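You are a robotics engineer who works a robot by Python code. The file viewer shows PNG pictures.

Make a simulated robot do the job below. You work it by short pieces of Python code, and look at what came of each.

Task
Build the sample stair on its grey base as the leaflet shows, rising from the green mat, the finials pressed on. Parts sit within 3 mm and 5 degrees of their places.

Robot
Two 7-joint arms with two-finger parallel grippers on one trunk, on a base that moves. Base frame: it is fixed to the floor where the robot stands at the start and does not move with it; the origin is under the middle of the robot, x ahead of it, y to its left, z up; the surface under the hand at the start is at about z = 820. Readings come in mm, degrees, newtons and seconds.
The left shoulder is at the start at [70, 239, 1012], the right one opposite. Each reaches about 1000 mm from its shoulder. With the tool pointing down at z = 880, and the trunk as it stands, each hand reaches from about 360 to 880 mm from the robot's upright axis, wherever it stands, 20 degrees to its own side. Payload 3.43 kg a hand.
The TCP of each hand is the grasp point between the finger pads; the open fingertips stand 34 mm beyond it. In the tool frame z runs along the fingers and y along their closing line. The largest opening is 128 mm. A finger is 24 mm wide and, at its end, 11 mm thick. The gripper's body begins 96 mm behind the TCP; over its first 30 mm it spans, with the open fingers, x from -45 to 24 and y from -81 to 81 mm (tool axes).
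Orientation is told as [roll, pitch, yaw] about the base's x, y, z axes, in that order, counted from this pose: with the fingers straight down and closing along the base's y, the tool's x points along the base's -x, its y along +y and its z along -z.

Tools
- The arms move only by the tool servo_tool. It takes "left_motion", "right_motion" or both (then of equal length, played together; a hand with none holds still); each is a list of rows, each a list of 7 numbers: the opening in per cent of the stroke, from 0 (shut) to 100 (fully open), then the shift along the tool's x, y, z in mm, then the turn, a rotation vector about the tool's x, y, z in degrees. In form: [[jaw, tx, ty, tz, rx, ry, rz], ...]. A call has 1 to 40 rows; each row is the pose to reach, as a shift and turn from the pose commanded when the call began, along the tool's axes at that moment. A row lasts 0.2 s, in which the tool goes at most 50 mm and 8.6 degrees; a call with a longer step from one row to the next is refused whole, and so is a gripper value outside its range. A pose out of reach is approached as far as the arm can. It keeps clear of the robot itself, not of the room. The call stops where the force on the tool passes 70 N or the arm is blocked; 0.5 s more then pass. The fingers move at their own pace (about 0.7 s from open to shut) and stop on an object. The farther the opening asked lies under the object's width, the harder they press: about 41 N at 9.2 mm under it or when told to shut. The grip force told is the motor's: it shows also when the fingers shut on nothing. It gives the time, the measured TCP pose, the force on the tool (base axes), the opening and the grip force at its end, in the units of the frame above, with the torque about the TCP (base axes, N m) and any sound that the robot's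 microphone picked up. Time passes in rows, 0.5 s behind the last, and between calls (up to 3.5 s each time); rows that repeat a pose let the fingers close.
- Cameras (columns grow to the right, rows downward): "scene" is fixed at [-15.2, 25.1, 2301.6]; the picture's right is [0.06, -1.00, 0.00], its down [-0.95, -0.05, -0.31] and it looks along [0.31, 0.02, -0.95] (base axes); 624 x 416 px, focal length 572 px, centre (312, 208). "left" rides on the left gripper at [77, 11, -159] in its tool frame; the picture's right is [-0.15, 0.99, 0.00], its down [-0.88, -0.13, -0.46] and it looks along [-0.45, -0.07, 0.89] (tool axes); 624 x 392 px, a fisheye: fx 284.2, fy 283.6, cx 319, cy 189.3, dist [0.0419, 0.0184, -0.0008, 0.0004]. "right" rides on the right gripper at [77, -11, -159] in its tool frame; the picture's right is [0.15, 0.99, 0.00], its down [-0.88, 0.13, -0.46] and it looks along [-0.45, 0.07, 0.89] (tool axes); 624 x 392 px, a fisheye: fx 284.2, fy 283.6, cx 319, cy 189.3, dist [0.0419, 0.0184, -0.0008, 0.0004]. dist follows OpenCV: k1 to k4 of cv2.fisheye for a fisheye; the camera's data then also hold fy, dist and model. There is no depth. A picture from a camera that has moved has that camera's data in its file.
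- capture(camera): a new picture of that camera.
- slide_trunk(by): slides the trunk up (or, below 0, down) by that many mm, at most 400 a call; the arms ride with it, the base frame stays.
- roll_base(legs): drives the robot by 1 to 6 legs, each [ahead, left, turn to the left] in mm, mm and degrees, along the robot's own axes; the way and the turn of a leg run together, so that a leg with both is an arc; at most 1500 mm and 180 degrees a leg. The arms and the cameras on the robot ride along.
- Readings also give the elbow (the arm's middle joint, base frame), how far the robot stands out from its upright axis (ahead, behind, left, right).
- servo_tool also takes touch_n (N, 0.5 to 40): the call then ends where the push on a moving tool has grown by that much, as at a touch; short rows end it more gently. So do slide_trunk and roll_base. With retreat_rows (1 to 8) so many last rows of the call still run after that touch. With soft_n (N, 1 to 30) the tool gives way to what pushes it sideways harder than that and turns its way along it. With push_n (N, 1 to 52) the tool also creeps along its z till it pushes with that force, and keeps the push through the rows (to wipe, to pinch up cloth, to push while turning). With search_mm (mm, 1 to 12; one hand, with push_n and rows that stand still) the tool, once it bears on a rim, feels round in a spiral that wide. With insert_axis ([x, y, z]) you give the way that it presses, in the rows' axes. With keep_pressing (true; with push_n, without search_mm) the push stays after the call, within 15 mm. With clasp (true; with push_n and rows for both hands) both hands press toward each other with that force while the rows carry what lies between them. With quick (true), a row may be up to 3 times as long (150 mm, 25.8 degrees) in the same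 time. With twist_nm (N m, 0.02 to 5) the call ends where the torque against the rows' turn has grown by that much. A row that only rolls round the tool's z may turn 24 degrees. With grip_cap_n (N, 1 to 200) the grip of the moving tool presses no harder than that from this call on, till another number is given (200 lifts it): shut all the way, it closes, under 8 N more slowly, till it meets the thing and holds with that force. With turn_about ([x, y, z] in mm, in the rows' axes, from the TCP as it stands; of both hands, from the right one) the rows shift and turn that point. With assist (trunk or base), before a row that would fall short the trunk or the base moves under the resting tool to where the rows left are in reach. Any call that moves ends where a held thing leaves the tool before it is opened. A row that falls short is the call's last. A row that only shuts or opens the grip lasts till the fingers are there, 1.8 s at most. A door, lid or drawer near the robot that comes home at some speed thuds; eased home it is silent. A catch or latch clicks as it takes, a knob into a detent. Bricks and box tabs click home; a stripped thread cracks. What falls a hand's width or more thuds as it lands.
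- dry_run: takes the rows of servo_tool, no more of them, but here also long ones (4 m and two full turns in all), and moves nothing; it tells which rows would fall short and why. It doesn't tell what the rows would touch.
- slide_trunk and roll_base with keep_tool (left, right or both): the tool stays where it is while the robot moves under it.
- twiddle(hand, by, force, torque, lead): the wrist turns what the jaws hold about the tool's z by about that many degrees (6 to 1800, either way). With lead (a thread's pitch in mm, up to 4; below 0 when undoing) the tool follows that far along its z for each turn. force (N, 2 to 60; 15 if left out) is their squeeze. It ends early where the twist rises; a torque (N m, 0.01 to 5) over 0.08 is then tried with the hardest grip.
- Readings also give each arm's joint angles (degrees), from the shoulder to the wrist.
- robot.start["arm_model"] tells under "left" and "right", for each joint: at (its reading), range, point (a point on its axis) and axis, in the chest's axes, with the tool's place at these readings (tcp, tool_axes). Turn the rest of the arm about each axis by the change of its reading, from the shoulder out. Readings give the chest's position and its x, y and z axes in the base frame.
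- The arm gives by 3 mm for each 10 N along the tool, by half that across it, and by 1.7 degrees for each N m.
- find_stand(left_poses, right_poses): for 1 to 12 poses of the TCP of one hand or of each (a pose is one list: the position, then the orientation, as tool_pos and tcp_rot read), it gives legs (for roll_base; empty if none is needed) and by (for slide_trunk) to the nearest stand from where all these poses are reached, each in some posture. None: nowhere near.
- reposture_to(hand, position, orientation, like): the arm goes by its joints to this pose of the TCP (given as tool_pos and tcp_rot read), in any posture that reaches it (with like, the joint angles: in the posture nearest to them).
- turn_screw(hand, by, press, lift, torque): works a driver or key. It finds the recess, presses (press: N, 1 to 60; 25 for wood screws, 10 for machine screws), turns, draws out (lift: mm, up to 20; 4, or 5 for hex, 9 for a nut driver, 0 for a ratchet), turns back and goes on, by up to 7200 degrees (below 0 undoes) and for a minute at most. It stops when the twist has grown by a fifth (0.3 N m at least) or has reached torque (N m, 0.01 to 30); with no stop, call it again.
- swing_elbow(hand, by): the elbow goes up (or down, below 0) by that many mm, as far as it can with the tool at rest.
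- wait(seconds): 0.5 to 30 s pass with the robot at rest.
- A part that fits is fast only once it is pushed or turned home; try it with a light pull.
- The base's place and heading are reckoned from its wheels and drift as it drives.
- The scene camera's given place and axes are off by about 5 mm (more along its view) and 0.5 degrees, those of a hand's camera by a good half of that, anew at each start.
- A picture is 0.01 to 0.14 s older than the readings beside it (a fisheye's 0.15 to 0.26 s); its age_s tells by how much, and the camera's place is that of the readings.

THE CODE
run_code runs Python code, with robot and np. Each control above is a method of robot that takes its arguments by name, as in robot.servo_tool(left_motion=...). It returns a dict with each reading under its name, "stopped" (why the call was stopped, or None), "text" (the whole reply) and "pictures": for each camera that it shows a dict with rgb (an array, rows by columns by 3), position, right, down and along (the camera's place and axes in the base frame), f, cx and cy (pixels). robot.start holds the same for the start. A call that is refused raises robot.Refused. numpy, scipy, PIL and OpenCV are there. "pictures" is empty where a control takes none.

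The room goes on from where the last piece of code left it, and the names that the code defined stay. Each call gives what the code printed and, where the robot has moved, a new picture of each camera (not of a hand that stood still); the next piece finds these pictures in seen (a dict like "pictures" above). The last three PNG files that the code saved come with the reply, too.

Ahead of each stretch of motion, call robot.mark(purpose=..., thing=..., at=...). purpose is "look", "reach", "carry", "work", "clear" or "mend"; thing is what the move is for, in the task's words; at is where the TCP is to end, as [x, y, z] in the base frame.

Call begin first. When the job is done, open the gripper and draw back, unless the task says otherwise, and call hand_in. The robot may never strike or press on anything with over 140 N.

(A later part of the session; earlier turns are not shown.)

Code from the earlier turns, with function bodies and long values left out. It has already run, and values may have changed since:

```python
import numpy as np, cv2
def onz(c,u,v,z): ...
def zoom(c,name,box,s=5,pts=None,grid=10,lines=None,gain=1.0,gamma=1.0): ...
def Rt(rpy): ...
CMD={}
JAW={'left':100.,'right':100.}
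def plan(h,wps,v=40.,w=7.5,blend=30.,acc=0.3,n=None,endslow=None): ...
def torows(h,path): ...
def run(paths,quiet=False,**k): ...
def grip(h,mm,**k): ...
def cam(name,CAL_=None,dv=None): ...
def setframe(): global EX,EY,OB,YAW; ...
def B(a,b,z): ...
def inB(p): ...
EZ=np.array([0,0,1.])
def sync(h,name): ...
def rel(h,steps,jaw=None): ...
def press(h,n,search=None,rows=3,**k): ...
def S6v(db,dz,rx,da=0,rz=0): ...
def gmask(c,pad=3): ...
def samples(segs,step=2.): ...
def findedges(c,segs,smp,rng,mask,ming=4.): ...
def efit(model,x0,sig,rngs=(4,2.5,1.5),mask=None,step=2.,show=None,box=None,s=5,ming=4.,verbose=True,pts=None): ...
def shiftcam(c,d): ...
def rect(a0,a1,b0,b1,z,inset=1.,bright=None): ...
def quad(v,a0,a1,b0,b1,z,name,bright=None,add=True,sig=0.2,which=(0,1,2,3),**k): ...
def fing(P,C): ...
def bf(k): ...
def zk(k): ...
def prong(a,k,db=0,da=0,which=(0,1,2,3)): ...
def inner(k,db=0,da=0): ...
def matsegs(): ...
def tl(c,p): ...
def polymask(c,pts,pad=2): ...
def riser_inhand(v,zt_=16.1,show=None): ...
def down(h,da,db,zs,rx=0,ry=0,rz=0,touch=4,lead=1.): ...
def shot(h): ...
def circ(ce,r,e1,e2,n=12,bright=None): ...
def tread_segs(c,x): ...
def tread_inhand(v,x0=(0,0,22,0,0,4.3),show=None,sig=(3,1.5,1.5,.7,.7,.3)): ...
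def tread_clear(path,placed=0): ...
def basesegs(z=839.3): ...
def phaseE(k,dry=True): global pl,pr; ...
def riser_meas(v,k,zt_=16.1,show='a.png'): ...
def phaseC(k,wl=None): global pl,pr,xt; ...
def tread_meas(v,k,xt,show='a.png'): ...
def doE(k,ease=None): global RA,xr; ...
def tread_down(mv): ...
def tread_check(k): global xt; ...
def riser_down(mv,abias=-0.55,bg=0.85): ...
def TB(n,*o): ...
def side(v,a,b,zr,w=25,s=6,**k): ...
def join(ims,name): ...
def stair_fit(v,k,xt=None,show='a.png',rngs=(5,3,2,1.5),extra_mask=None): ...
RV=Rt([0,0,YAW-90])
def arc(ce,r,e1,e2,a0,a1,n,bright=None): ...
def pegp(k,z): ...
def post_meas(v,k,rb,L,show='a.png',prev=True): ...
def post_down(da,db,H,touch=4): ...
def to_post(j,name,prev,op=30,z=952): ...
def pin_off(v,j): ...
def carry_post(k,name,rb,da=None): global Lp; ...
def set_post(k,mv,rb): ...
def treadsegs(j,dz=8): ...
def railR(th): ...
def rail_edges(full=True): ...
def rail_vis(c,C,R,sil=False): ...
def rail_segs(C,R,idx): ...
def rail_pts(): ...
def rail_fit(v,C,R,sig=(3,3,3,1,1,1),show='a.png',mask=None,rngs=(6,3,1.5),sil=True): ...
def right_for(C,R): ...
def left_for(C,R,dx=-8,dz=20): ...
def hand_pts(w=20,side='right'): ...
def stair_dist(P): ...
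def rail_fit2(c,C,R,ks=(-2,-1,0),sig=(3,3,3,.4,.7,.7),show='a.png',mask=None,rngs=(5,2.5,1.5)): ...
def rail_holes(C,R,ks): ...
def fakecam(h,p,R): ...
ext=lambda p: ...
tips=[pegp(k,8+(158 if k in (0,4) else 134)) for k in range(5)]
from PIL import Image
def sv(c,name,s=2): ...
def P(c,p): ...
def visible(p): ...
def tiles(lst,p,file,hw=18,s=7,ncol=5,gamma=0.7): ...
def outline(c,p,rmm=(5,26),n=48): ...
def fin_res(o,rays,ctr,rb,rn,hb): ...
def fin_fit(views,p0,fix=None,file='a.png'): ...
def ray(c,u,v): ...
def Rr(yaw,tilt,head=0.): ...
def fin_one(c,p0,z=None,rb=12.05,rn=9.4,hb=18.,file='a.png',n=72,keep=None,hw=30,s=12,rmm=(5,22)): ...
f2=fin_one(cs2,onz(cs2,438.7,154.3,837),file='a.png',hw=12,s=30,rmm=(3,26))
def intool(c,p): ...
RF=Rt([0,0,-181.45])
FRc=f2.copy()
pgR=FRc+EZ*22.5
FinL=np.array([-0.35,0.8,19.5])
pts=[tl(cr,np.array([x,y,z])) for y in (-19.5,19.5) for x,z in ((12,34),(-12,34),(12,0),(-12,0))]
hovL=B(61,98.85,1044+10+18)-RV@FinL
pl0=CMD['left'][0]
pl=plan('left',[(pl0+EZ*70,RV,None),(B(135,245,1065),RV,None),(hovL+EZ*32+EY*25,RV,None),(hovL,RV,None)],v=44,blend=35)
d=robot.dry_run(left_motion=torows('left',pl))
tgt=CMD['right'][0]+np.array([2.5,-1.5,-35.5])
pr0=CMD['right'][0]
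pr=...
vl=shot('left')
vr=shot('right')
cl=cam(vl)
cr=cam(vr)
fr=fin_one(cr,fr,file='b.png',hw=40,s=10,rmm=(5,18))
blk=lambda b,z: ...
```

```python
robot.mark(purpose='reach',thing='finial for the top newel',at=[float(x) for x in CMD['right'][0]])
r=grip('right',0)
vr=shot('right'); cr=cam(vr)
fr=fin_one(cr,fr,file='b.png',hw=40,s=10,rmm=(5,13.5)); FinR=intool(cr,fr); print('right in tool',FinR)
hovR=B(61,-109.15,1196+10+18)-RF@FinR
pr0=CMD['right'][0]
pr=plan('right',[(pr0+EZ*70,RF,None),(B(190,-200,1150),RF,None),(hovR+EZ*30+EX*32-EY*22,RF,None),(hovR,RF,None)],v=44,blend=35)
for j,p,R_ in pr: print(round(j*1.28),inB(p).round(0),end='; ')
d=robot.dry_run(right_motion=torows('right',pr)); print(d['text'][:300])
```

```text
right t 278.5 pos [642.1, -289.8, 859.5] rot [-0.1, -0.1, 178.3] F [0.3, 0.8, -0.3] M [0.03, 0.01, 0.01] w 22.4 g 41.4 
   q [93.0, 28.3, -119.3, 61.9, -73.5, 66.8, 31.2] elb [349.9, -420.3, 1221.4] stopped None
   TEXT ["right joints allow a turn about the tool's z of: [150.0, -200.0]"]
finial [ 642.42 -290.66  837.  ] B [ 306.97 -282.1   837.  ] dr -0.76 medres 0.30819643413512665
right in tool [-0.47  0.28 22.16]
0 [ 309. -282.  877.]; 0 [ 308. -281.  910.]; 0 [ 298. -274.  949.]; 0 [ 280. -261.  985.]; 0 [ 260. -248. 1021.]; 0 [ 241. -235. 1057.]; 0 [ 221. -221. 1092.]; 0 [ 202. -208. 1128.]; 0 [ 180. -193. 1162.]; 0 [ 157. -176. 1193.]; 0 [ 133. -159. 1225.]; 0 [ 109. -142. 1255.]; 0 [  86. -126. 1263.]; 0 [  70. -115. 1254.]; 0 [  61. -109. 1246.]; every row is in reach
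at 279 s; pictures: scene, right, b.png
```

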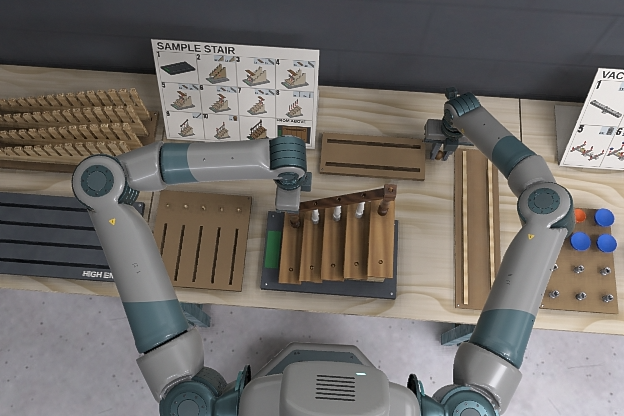

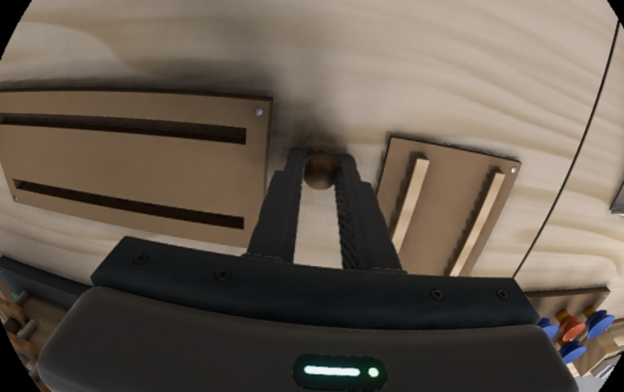

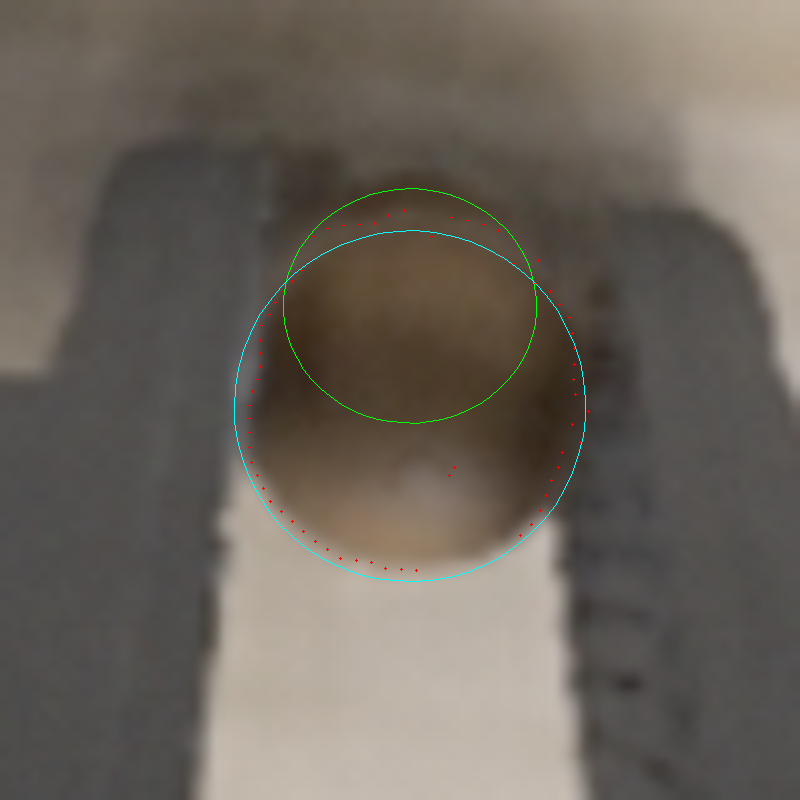

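```python
FinR=np.array([0.4,0.3,22.2])
hovR=B(61,-109.15,1196+12+18)-RF@FinR
pr=plan('right',[(pr0+EZ*70,RF,None),(B(190,-200,1170),RF,None),(hovR+EZ*42+EX*30-EY*20,RF,None),(hovR+EZ*12,RF,None),(hovR,RF,None)],v=40,blend=35)
for j,p,R_ in pr: print(round(j*1.28),inB(p).round(0),end='; ')
robot.mark(purpose='carry',thing='finial for the top newel',at=[float(x) for x in hovR])
r=run({'right':pr})
vl=shot('left'); vr=shot('right'); cl=cam(vl); cr=cam(vr)
zoom(cr,'a.png',(275,110,365,210),s=10,pts=blk(-109.15,1183)+[tips[4],tl(cr,FinR),tl(cr,FinR+[0,0,18])],gamma=0.6)
u,v=P(cr,tips[0]); print(u,v)
zoom(cr,'b.png',(int(u)-40,int(v)-35,int(u)+40,int(v)+35),s=12,pts=blk(98.85,1031)+[tips[0],tl(cl,FinL),tl(cl,FinL+[0,0,18])],gamma=0.6)
print(inB(tl(cr,FinR+[0,0,18])),inB(tl(cl,FinL+[0,0,18])))
```

```text
0 [ 309. -282.  875.]; 0 [ 309. -281.  905.]; 0 [ 302. -276.  942.]; 0 [ 287. -266.  975.]; 0 [ 270. -255. 1009.]; 0 [ 254. -244. 1042.]; 0 [ 237. -232. 1075.]; 0 [ 221. -221. 1108.]; 0 [ 204. -210. 1141.]; 0 [ 186. -197. 1173.]; 0 [ 164. -182. 1201.]; 0 [ 142. -166. 1228.]; 0 [ 119. -149. 1255.]; 0 [  97. -133. 1276.]; 0 [  76. -119. 1272.]; 0 [  63. -110. 1259.]; 0 [  61. -109. 1248.]; right t 282.4 pos [398.3, -108.6, 1249.8] rot [-0.2, -0.2, 178.2] F [0.9, -0.1, -0.6] M [0.0, 0.02, 0.01] w 22.4 g 40.8 
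   q [134.3, 28.1, -107.1, 103.7, -51.5, 87.4, 70.4] elb [243.0, -416.0, 1483.7] stopped None
   TEXT ["right joints allow a turn about the tool's z of: [130.0, -250.0]"]
169.85576838959594 98.4320370880586
[  58.78 -106.75 1208.94] [  61.49  100.35 1046.96]
at 282 s; pictures: scene, right, a.png, b.png
```

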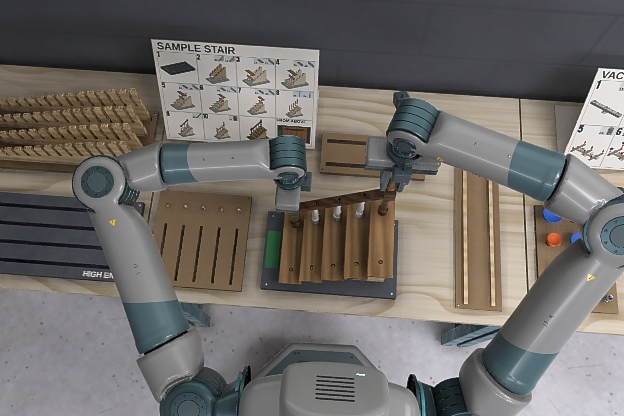

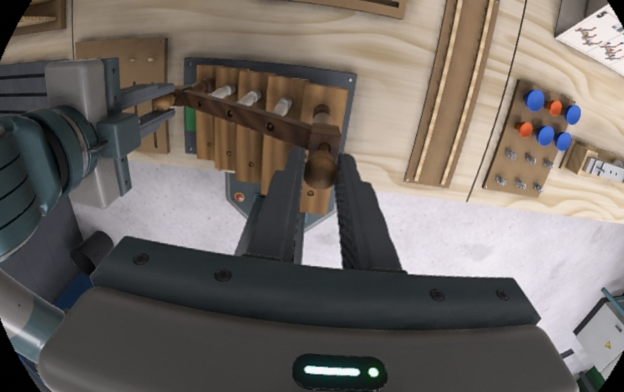

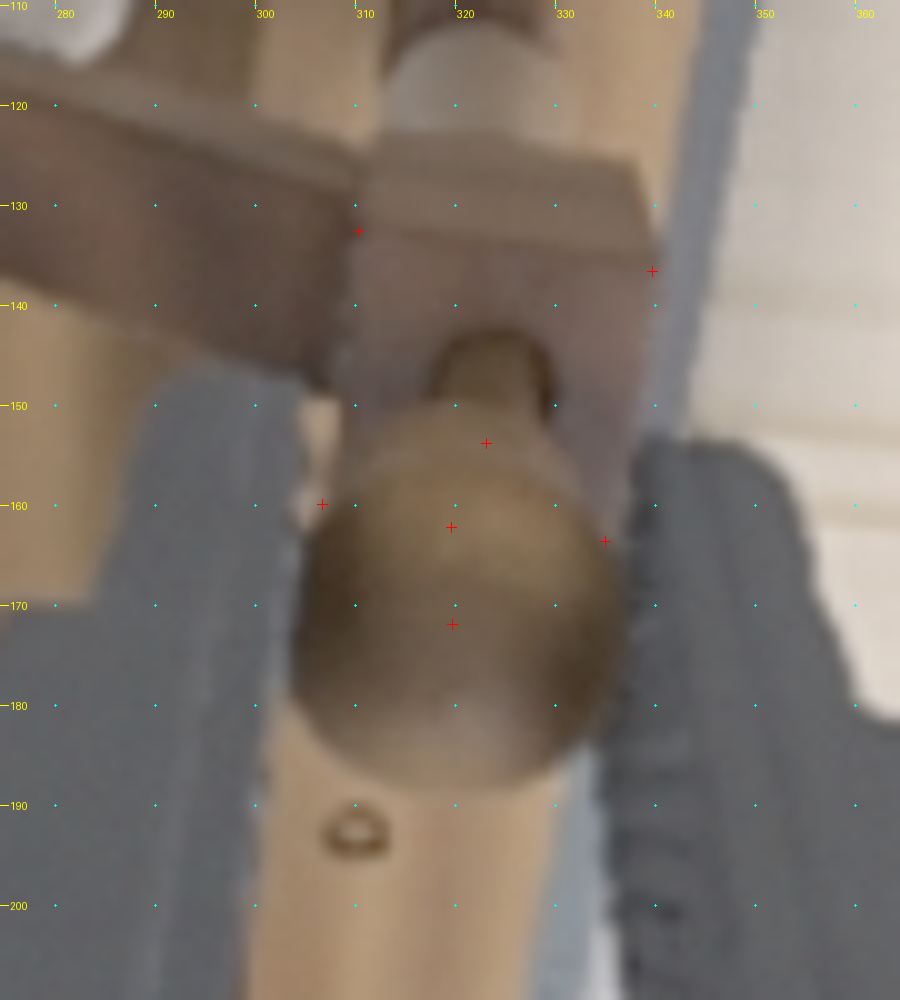

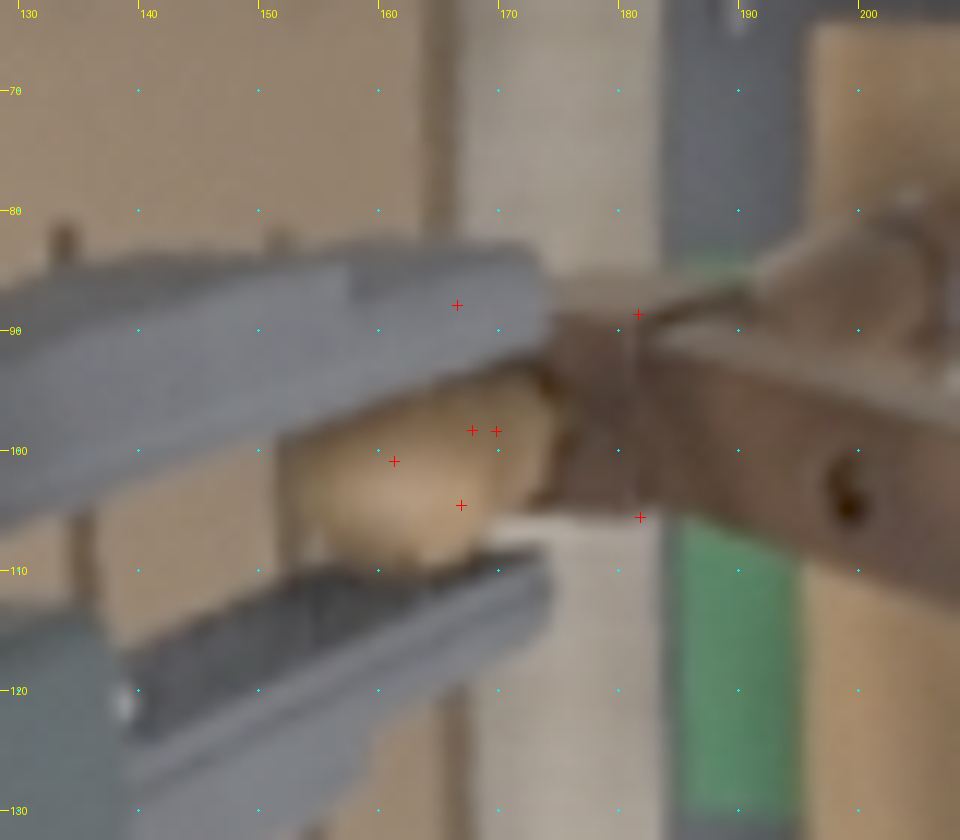

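```python
def sq(b,z,da=0,db=0): 
    q=[B(61+x+da,b+y+db,z) for x,y in ((-12,-12),(12,-12),(12,12),(-12,12))]; return [(q[i],q[(i+1)%4]) for i in range(4)]
def ring(ce,r,n=36): 
    q=[ce+r*(EX*np.cos(a)+EY*np.sin(a)) for a in np.linspace(0,2*np.pi,n+1)]; return list(zip(q[:-1],q[1:]))
def ballring(c,ce,r=12.05,n=36):
    w=ce-np.array(c['position']); w/=np.linalg.norm(w); e1=np.cross(w,EZ); e1/=np.linalg.norm(e1); e2=np.cross(w,e1)
    q=[ce+r*(e1*np.cos(a)+e2*np.sin(a)) for a in np.linspace(0,2*np.pi,n+1)]; return list(zip(q[:-1],q[1:]))
def ov(c,file,box,segs,s=12,gamma=0.55,dots=True):
    from PIL import ImageDraw
    a=(c['rgb']/255.)[box[1]:box[3],box[0]:box[2]]; a=np.clip(a/np.percentile(a,99),0,1)**gamma
    t=Image.fromarray((255*a).astype(np.uint8)).resize(((box[2]-box[0])*s,(box[3]-box[1])*s),Image.BICUBIC); d=ImageDraw.Draw(t)
    for p,q in segs:
        n=max(1,int(np.linalg.norm(q-p)/1.5))
        for k in range(n):
            x,y=(P(c,p+(q-p)*k/n)-[box[0]-.5,box[1]-.5])*s; d.ellipse((x-1,y-1,x+1,y+1),fill='cyan')
    for u in range((box[0]//10+1)*10,box[2],10): d.text(((u-box[0]+.5)*s,0),'|%d'%u,fill='yellow')
    for v in range((box[1]//10+1)*10,box[3],10): d.text((0,(v-box[1]+.5)*s-5),'-%d'%v,fill='yellow')
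    t.save(file)
ov(cl,'a.png',(290,108,355,195),sq(98.85,1031)+sq(98.85,999)[2:3]+ring(tl(cl,FinL+[0,0,18]),9.4)+ballring(cl,tl(cl,FinL))+ring(B(61,98.85,1031),4.6))
ov(cr,'b.png',(290,108,355,195),sq(-109.15,1183)+sq(-109.15,1151)[1:2]+ring(tl(cr,FinR+[0,0,18]),9.4)+ballring(cr,tl(cr,FinR))+ring(B(61,-109.15,1183),4.6))
for c_,t_ in ((cl,tips[0]),(cr,tips[4])): print([(P(c_,t_-13*EZ+e)-P(c_,t_-13*EZ)).round(2) for e in (EX,EY,EZ)])
print(r['left_tool_pos'],r['left_force'],cl['TP'])
```

```text
[array([ 1.22, -0.17]), array([-0.18, -1.14]), array([0.02, 0.44])]
[array([ 0.18, -1.14]), array([-1.2 , -0.16]), array([0.01, 0.4 ])]
[405.7, 98.1, 1084.8] [-0.8, 0.0, -0.6] [ 405.77   98.25 1084.46]
at 282 s; pictures: a.png, b.png
```

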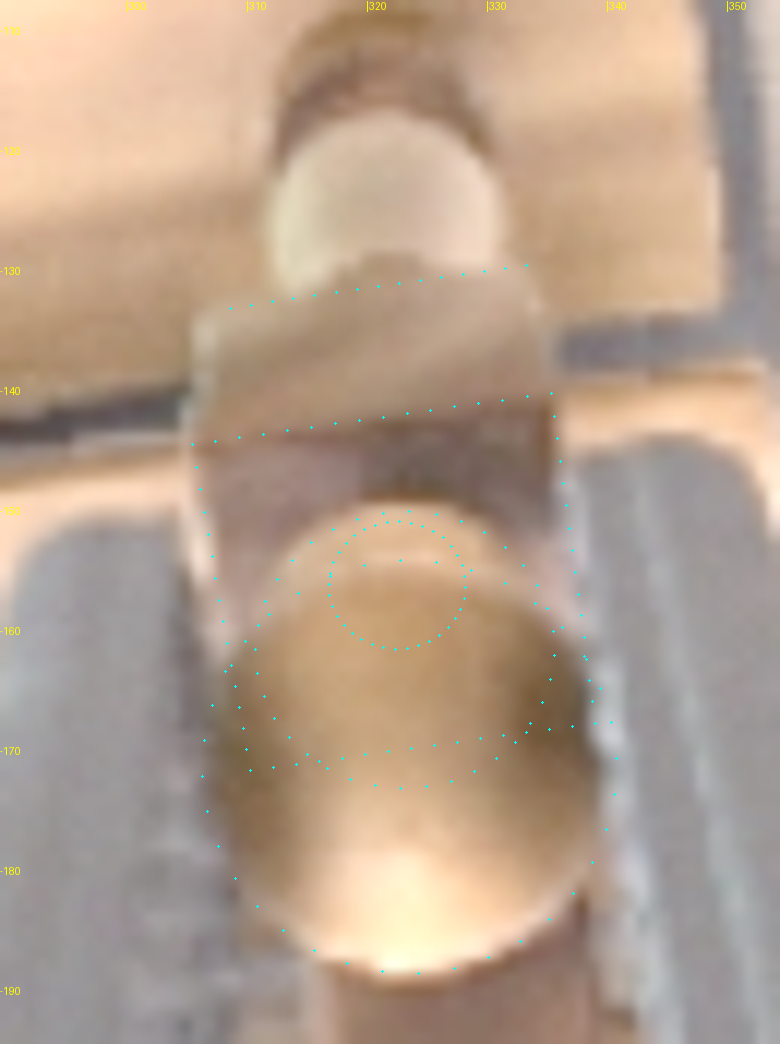

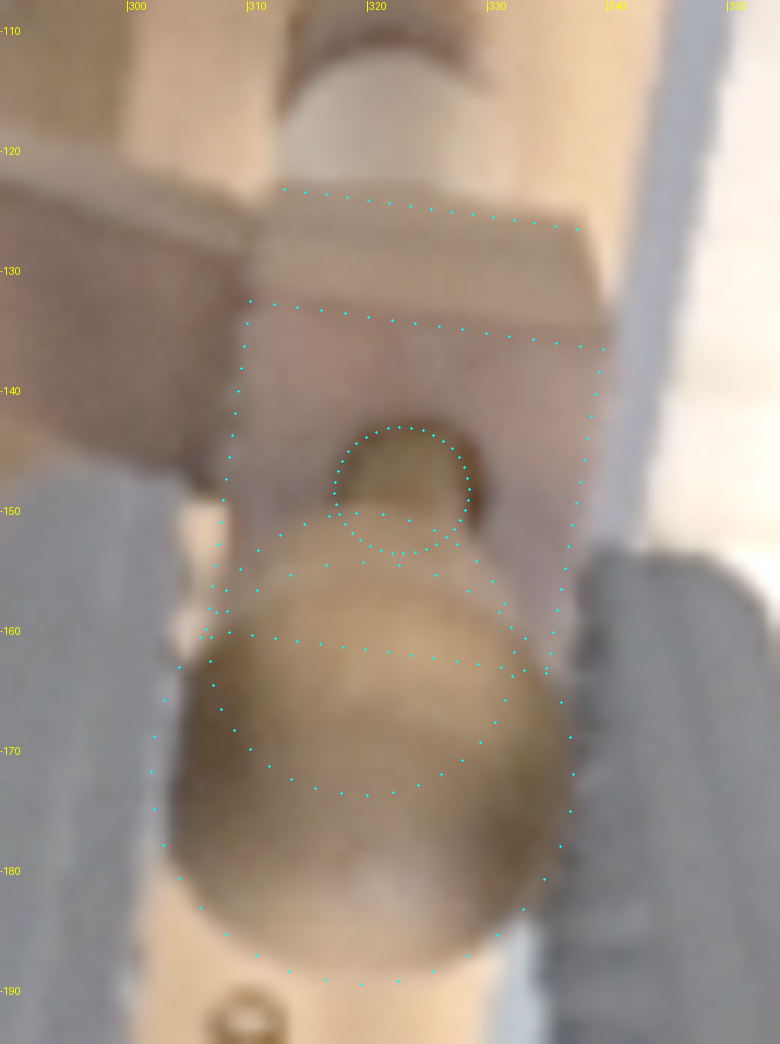

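```python
robot.mark(purpose='work',thing='finial on the low newel',at=[float(x) for x in B(60.5,98.8,1068.5)])
r=down('left',-0.3,-2.1,[1.5,3.5,6,9,12,15,18,20],touch=6,lead=0.)
vl=shot('left'); vr=shot('right'); cl=cam(vl); cr=cam(vr)
ov(cl,'a.png',(290,108,355,195),sq(98.85,1031)+sq(98.85,999)[2:3]+ring(tl(cl,FinL+[0,0,18]),9.4)+ballring(cl,tl(cl,FinL)))
print(inB(tl(cl,FinL+[0,0,18])))
```

```text
left t 284.8 [  59.16   98.53 1072.4 ] [0.2, 0.0, -91.3] F [-0.2, 0.5, 0.3] M [0.12, -0.06, -0.03] w 22.2 stopped in row 9 (left hand): the force on the tool changed  []
[  61.1    98.4  1035.09]
at 285 s; pictures: scene, left, a.png
```

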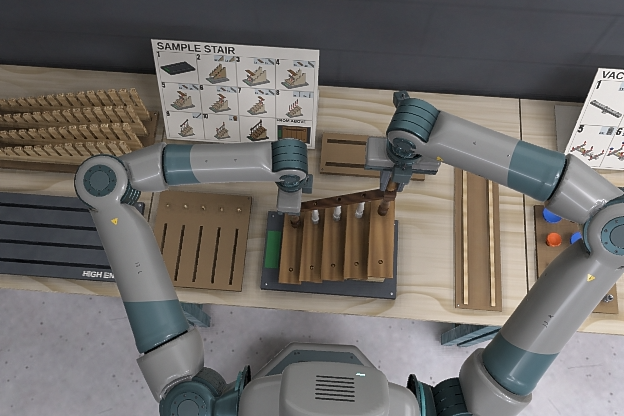

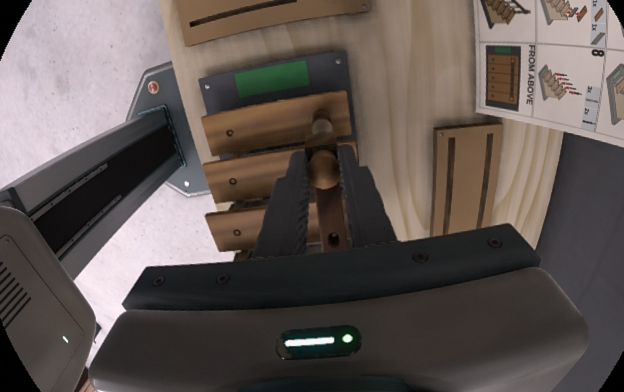

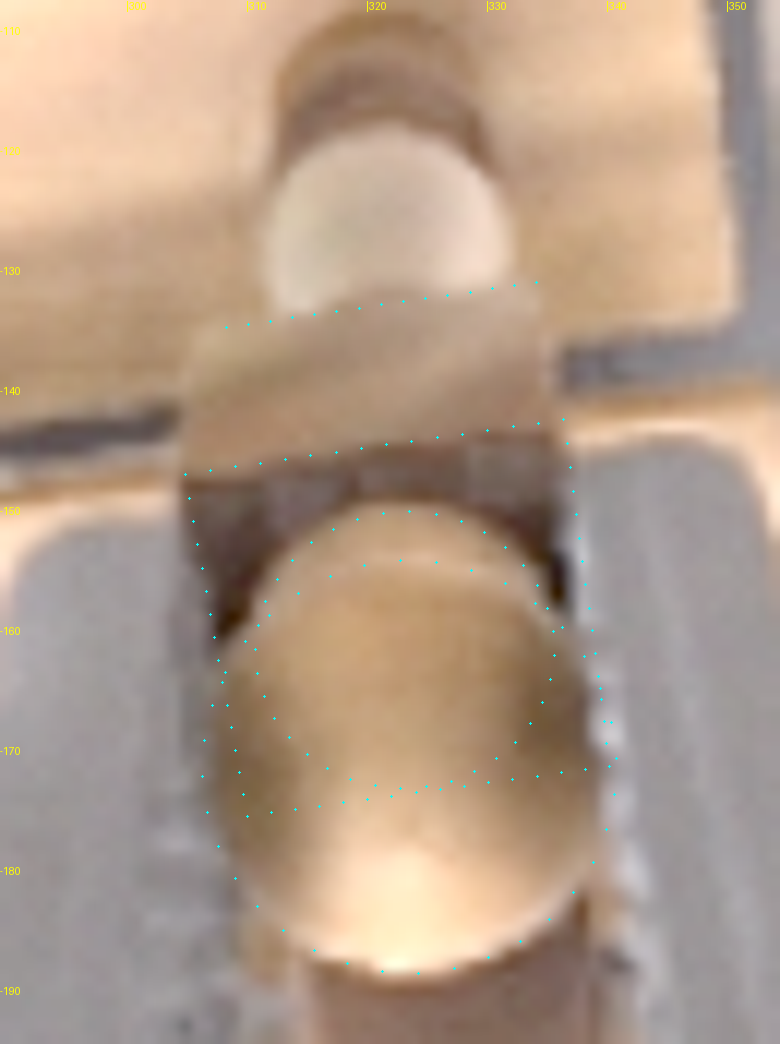

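```python
r=press('left',25,rows=6); print(r['text']); print(inB(r['left_tool_pos']))
vl=shot('left'); vr=shot('right'); cl=cam(vl); cr=cam(vr)
ov(cl,'a.png',(290,108,355,195),sq(98.85,1031)+sq(98.85,999)[2:3]+ring(tl(cl,FinL+[0,0,18]),9.4)+ballring(cl,tl(cl,FinL)))
print(inB(tl(cl,FinL+[0,0,18])))
u,v=P(cr,tips[0]); ov(cr,'b.png',(int(u)-35,int(v)-30,int(u)+45,int(v)+30),sq(98.85,1031)+ballring(cr,B(61,98.85,1049)))
```

```text
left t 286.1 pos [405.1, 94.7, 1072.2] rot [0.4, 0.0, -91.3] F [0.3, 1.4, 25.2] M [0.07, 0.07, 0.04] w 22.2 g 40.9 
   q [103.8, 30.4, -92.3, 114.9, 102.1, -89.0, -7.0] elb [333.7, 428.3, 1309.4] stopped None
   TEXT ["left joints allow a turn about the tool's z of: [160.0, -180.0]"]
t: 286.1
left_tool_pos: [405.1, 94.7, 1072.2]
left_tcp_rot: [0.4, 0.0, -91.3]
left_force: [0.3, 1.4, 25.2]
left_mean force: [0.23, 1.72, 19.24]
left_ft_torque: [0.07, 0.07, 0.04]
left_gripper_width: 22.2
left_grasp_force: 40.9
left_joint angles: [103.8, 30.4, -92.3, 114.9, 102.1, -89.0, -7.0]
left_elbow: [333.7, 428.3, 1309.4]
right_tool_pos: [398.3, -108.9, 1250.3]
right_tcp_rot: [-0.2, -0.1, 178.3]
right_force: [0.2, 0.2, 0.3]
right_mean force: [-0.13, -0.25, 0.06]
right_ft_torque: [0.02, 0.04, 0.02]
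right_gripper_width: 22.4
right_grasp_force: 41.7
right_joint angles: [134.5, 28.0, -107.9, 103.7, -51.3, 86.7, 69.9]
right_elbow: [248.0, -409.7, 1483.8]
left joints allow a turn about the tool's z of: [160.0, -180.0]
trunk travel left (down, up): [-696.0, 244.0]
robot x, y, heading: [-112.2, -3.2, -0.1]
stands out: [610.0, 299.0, 494.0, 488.0]
chest position: [-107.4, 0.3, 1216.3]
chest axes: [[1.0, -0.002, -0.0022], [0.002, 1.0, 0.0001], [0.0022, -0.0001, 1.0]]
[  60.     97.15 1072.2 ]
[  61.92   97.21 1034.33]
at 286 s; pictures: scene, a.png, b.png
```

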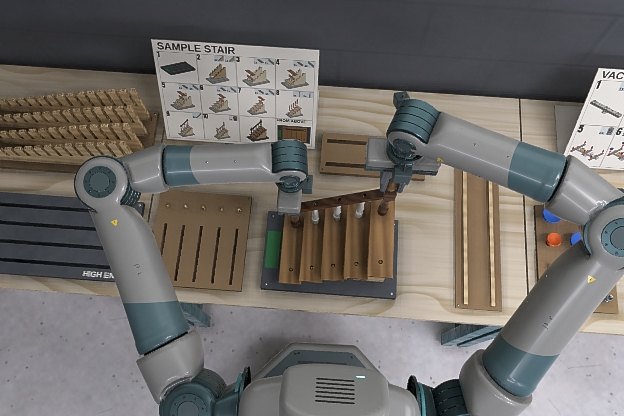

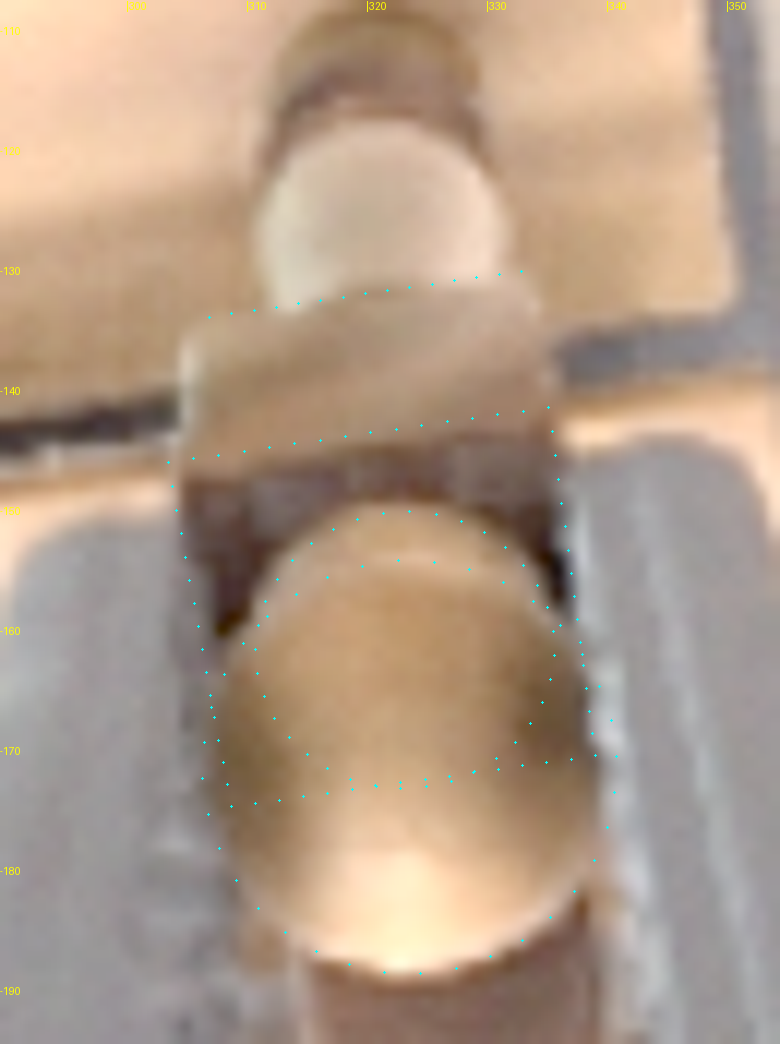

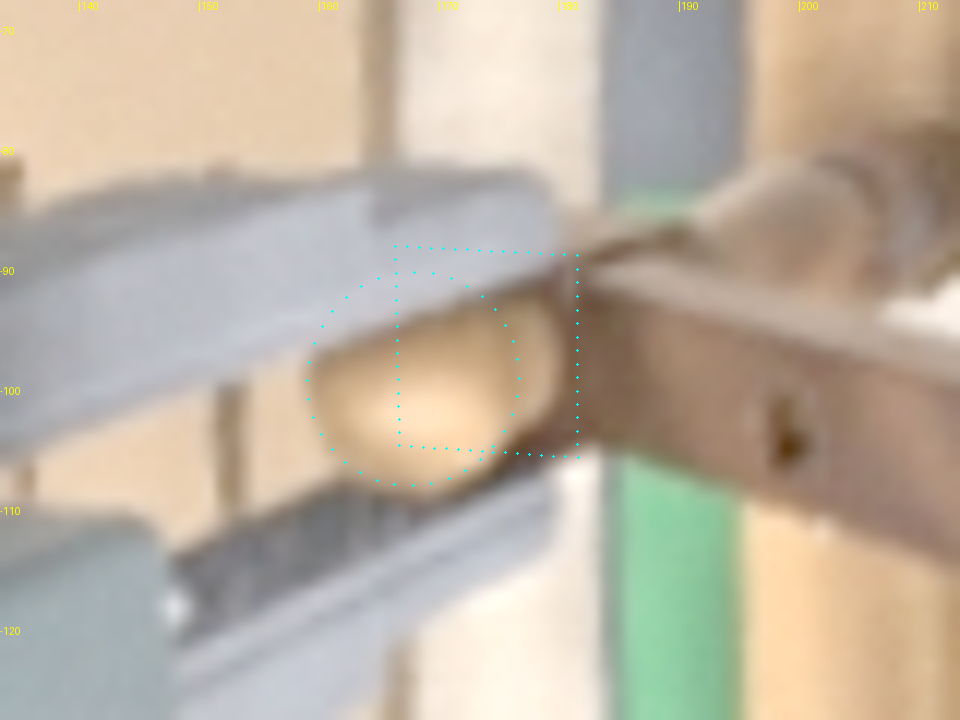

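```python
x=robot.capture(camera='right'); print(x['text'][:600]); print(CMD['left'][0])
u,v=P(cr,tips[0]); ov(cr,'b.png',(int(u)-20,int(v)-20,int(u)+30,int(v)+20),[],s=20,gamma=0.8)
print([(P(cr,tips[0]+e)-P(cr,tips[0])).round(2) for e in (EX,EY,EZ)])
```

```text
taken
[ 405.1   94.7 1072.2]
[array([-0.01, -0.72]), array([-0.64, -0.04]), array([-0.34,  0.13])]
at 286 s; pictures: b.png
```

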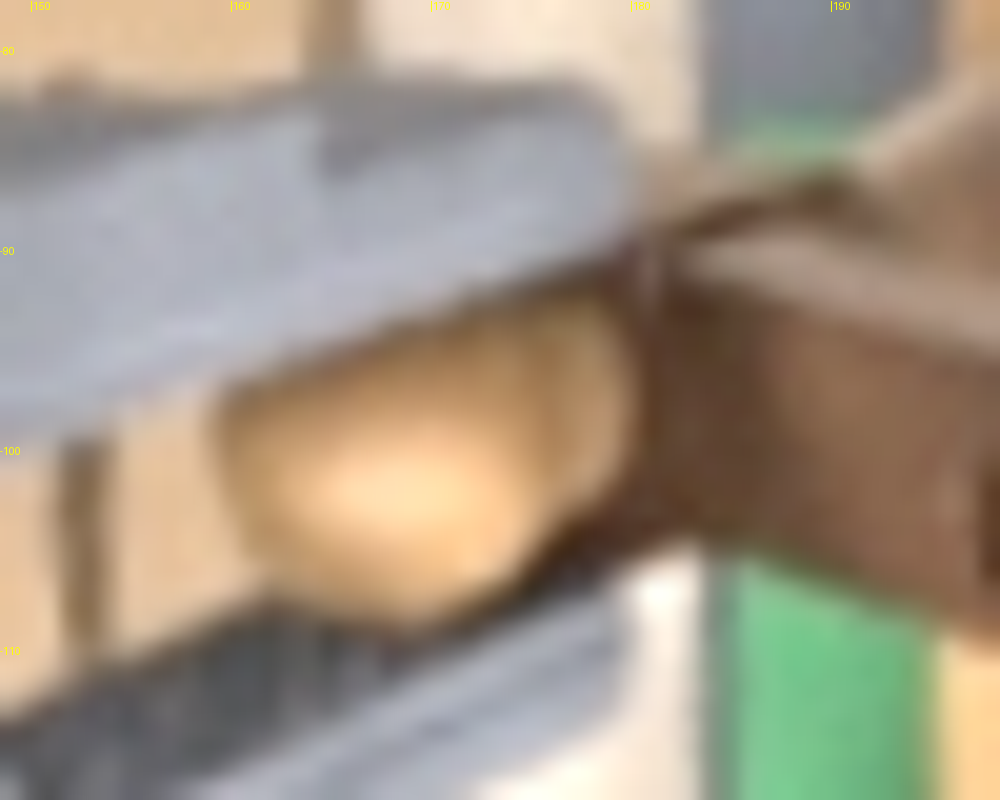

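```python
cl0,cr0=cl,cr
r=run({'left':rel('left',[[0,0,1.5],[0,0,3],[0,0,4.5],[0,0,4.5],[0,0,4.5]])},touch_n=4)
print(r.get('left_mean force'),inB(r['left_tool_pos']))
vl=shot('left'); vr=shot('right'); cl=cam(vl); cr=cam(vr)
def pair(c1,c2,box,file,s=8,gamma=0.6):
    ims=[]
    for c in (c1,c2):
        a=(c['rgb']/255.)[box[1]:box[3],box[0]:box[2]]; a=np.clip(a/np.percentile(a,99),0,1)**gamma
        ims.append(np.array(Image.fromarray((255*a).astype(np.uint8)).resize(((box[2]-box[0])*s,(box[3]-box[1])*s),Image.BICUBIC)))
    Image.fromarray(np.hstack(ims) if ims[0].shape[1]<ims[0].shape[0]*1.3 else np.vstack(ims)).save(file)
pair(cl0,cl,(290,100,355,195),'a.png')
pair(cr0,cr,(150,70,250,120),'b.png',s=10)
```

```text
left t 287.3 pos [405.0, 94.7, 1072.3] rot [0.4, -0.1, -91.3] F [-1.0, 0.7, 13.6] M [0.03, -0.03, 0.02] w 22.2 g 41.1 
   q [103.8, 30.4, -92.3, 115.1, 102.2, -89.0, -6.8] elb [333.7, 428.3, 1309.4] stopped None
   TEXT ["left joints allow a turn about the tool's z of: [160.0, -200.0]"]
[0.55, 0.84, 14.04] [  59.9    97.15 1072.3 ]
at 287 s; pictures: scene, a.png, b.png
```

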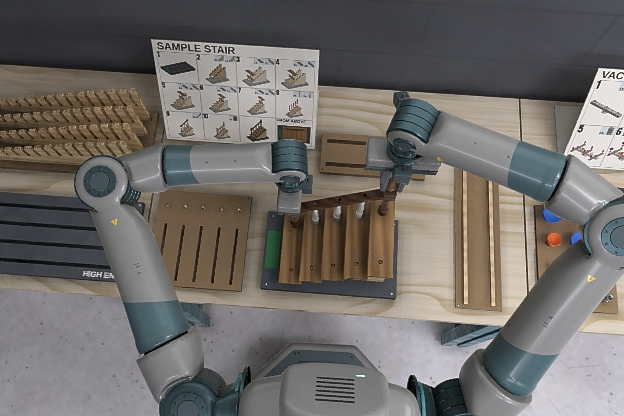

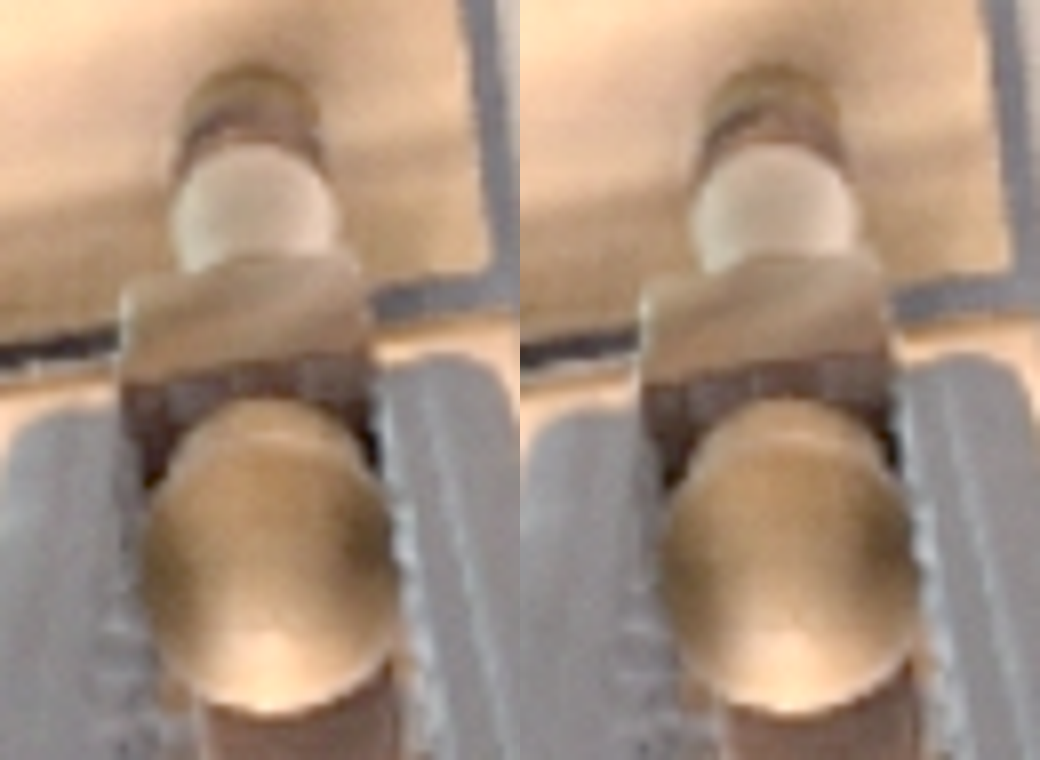

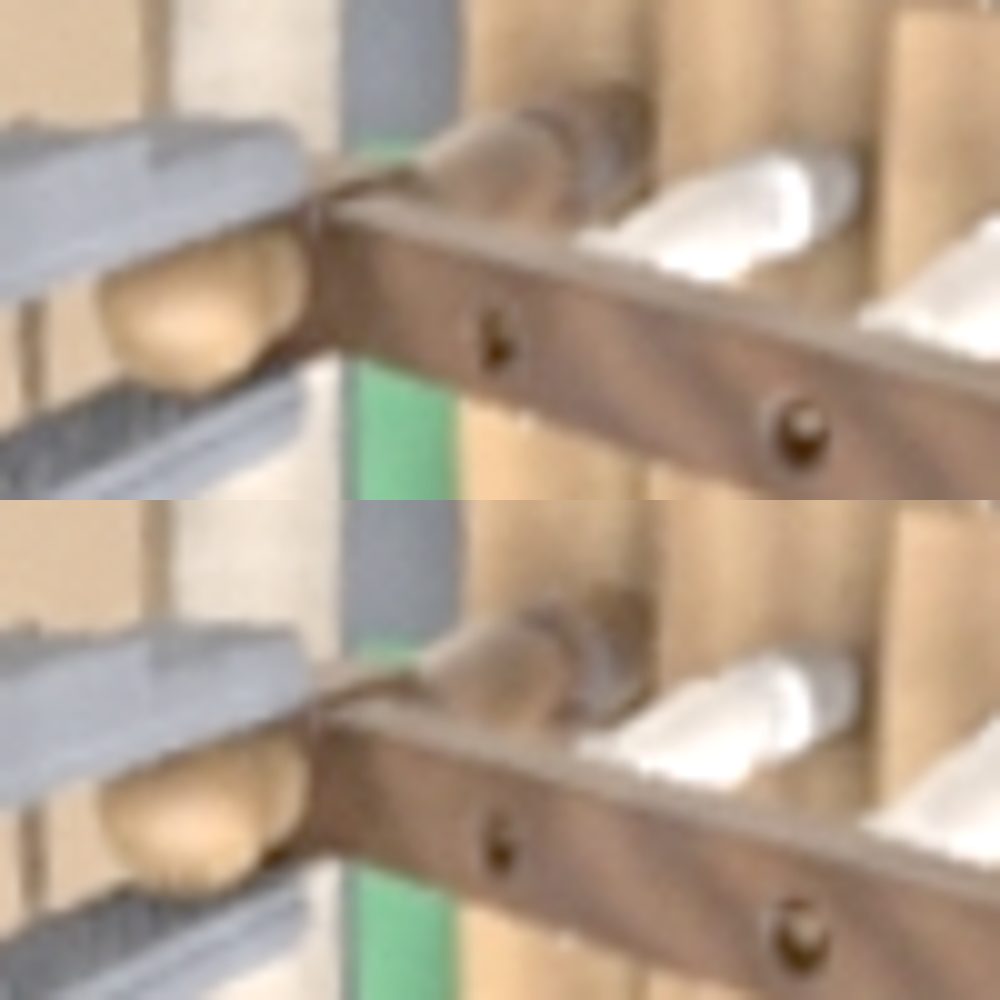

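```python
r=run({'left':rel('left',[[0,0,3],[0,0,6],[0,0,8],[0,0,9.5],[0,0,9.5],[0,0,9.5]])},touch_n=4)
print(r.get('left_mean force'),inB(r['left_tool_pos']))
vl=shot('left'); vr=shot('right'); cl=cam(vl); cr=cam(vr)
pair(cl0,cl,(290,100,355,195),'a.png')
pair(cr0,cr,(150,70,250,120),'b.png',s=10)
```

```text
left t 288.7 pos [404.6, 96.1, 1075.2] rot [0.4, 0.0, -91.3] F [0.5, -0.2, -0.5] M [0.02, -0.12, -0.02] w 22.2 g 40.7 
   q [104.1, 30.5, -92.0, 115.3, 102.6, -89.3, -6.7] elb [332.3, 427.8, 1307.9] stopped None
   TEXT ["left joints allow a turn about the tool's z of: [160.0, -210.0]"]
[0.5, 0.2, -0.86] [  59.46   98.53 1075.2 ]
at 289 s; pictures: scene, left, a.png, b.png
```

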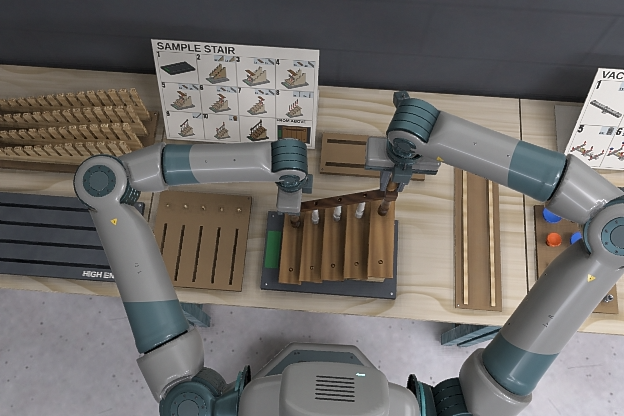

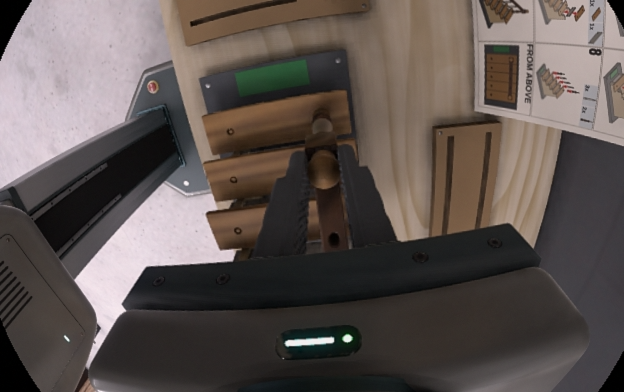

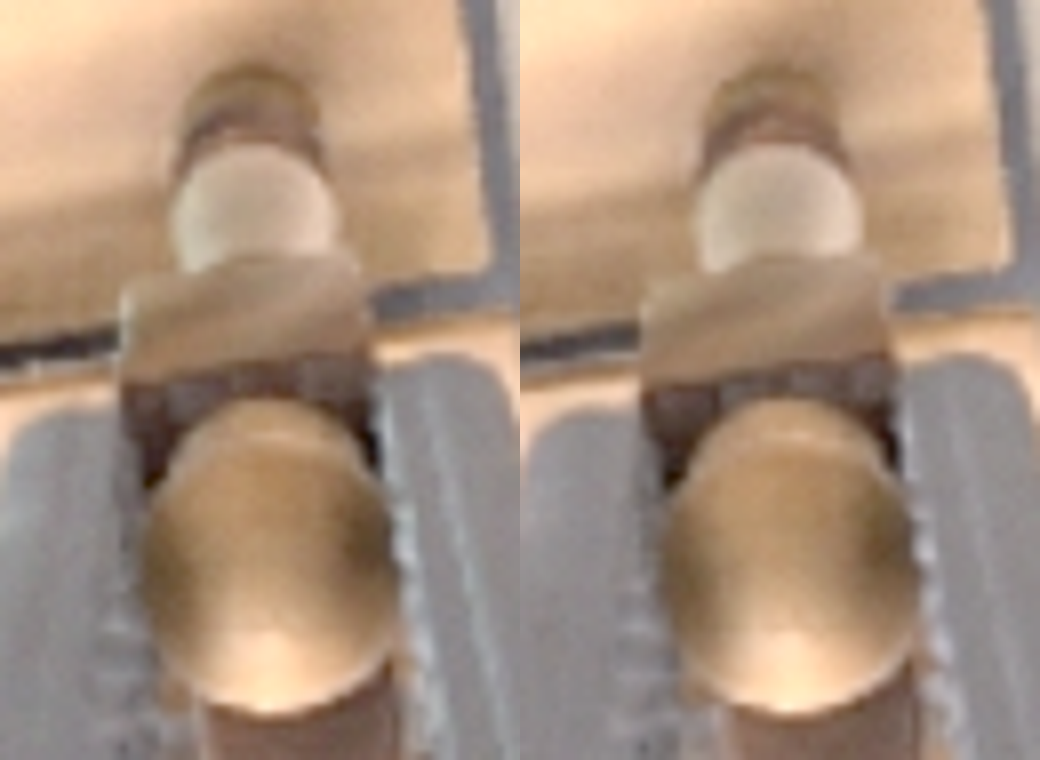

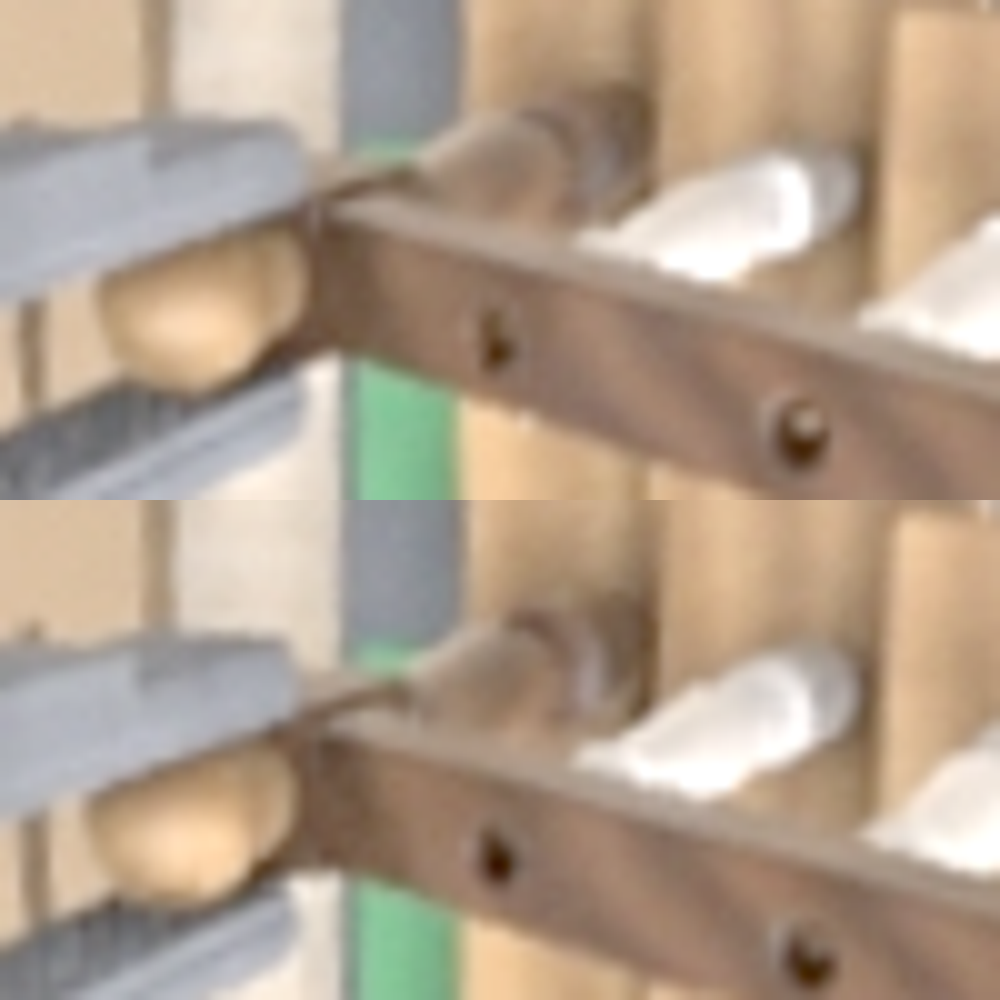

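```python
r=run({'left':rel('left',[[0,0,-2],[0,0,-4],[0,0,-5],[0,0,-5]])})
print(r.get('left_mean force'),inB(r['left_tool_pos']))
if r['left_tool_pos'][2]<1073.2:
    robot.mark(purpose='clear',thing='finial on the low newel',at=[float(x) for x in r['left_tool_pos']])
    r=grip('left',50)
vl=shot('left'); vr=shot('right'); cl=cam(vl); cr=cam(vr)
pair(cl0,cl,(290,100,355,195),'a.png')
ov(cr,'b.png',(290,108,355,195),sq(-109.15,1185)+sq(-109.15,1153)[1:2]+ring(tl(cr,FinR+[0,0,18]),9.4)+ballring(cr,tl(cr,FinR))+ring(B(61,-109.15,1185),4.6))
print(inB(tl(cr,FinR+[0,0,18])),inB(CMD['right'][0]),inB(r['right_tool_pos']))
```

```text
left t 289.7 pos [404.7, 94.7, 1073.0] rot [0.3, -0.1, -91.3] F [0.4, 0.9, 3.2] M [0.0, -0.03, 0.04] w 22.2 g 40.8 
   q [103.7, 30.4, -92.1, 115.1, 102.3, -89.2, -6.8] elb [334.2, 429.7, 1306.5] stopped None
   TEXT ["left joints allow a turn about the tool's z of: [160.0, -210.0]"]
None [  59.6    97.14 1073.  ]
left t 290.3 pos [405.6, 94.7, 1070.2] rot [0.2, -0.1, -91.4] F [0.3, -0.2, -0.5] M [0.02, 0.01, 0.02] w 50.4 g 0.1 
   q [103.6, 30.4, -92.2, 115.2, 102.2, -89.1, -6.8] elb [334.1, 428.1, 1306.6] stopped None
   TEXT ["left joints allow a turn about the tool's z of: [160.0, -210.0]"]
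[  59.77 -106.23 1208.6 ] [  60.6  -108.85 1248.2 ] [  59.71 -105.22 1248.7 ]
at 290 s; pictures: scene, left, a.png, b.png
```

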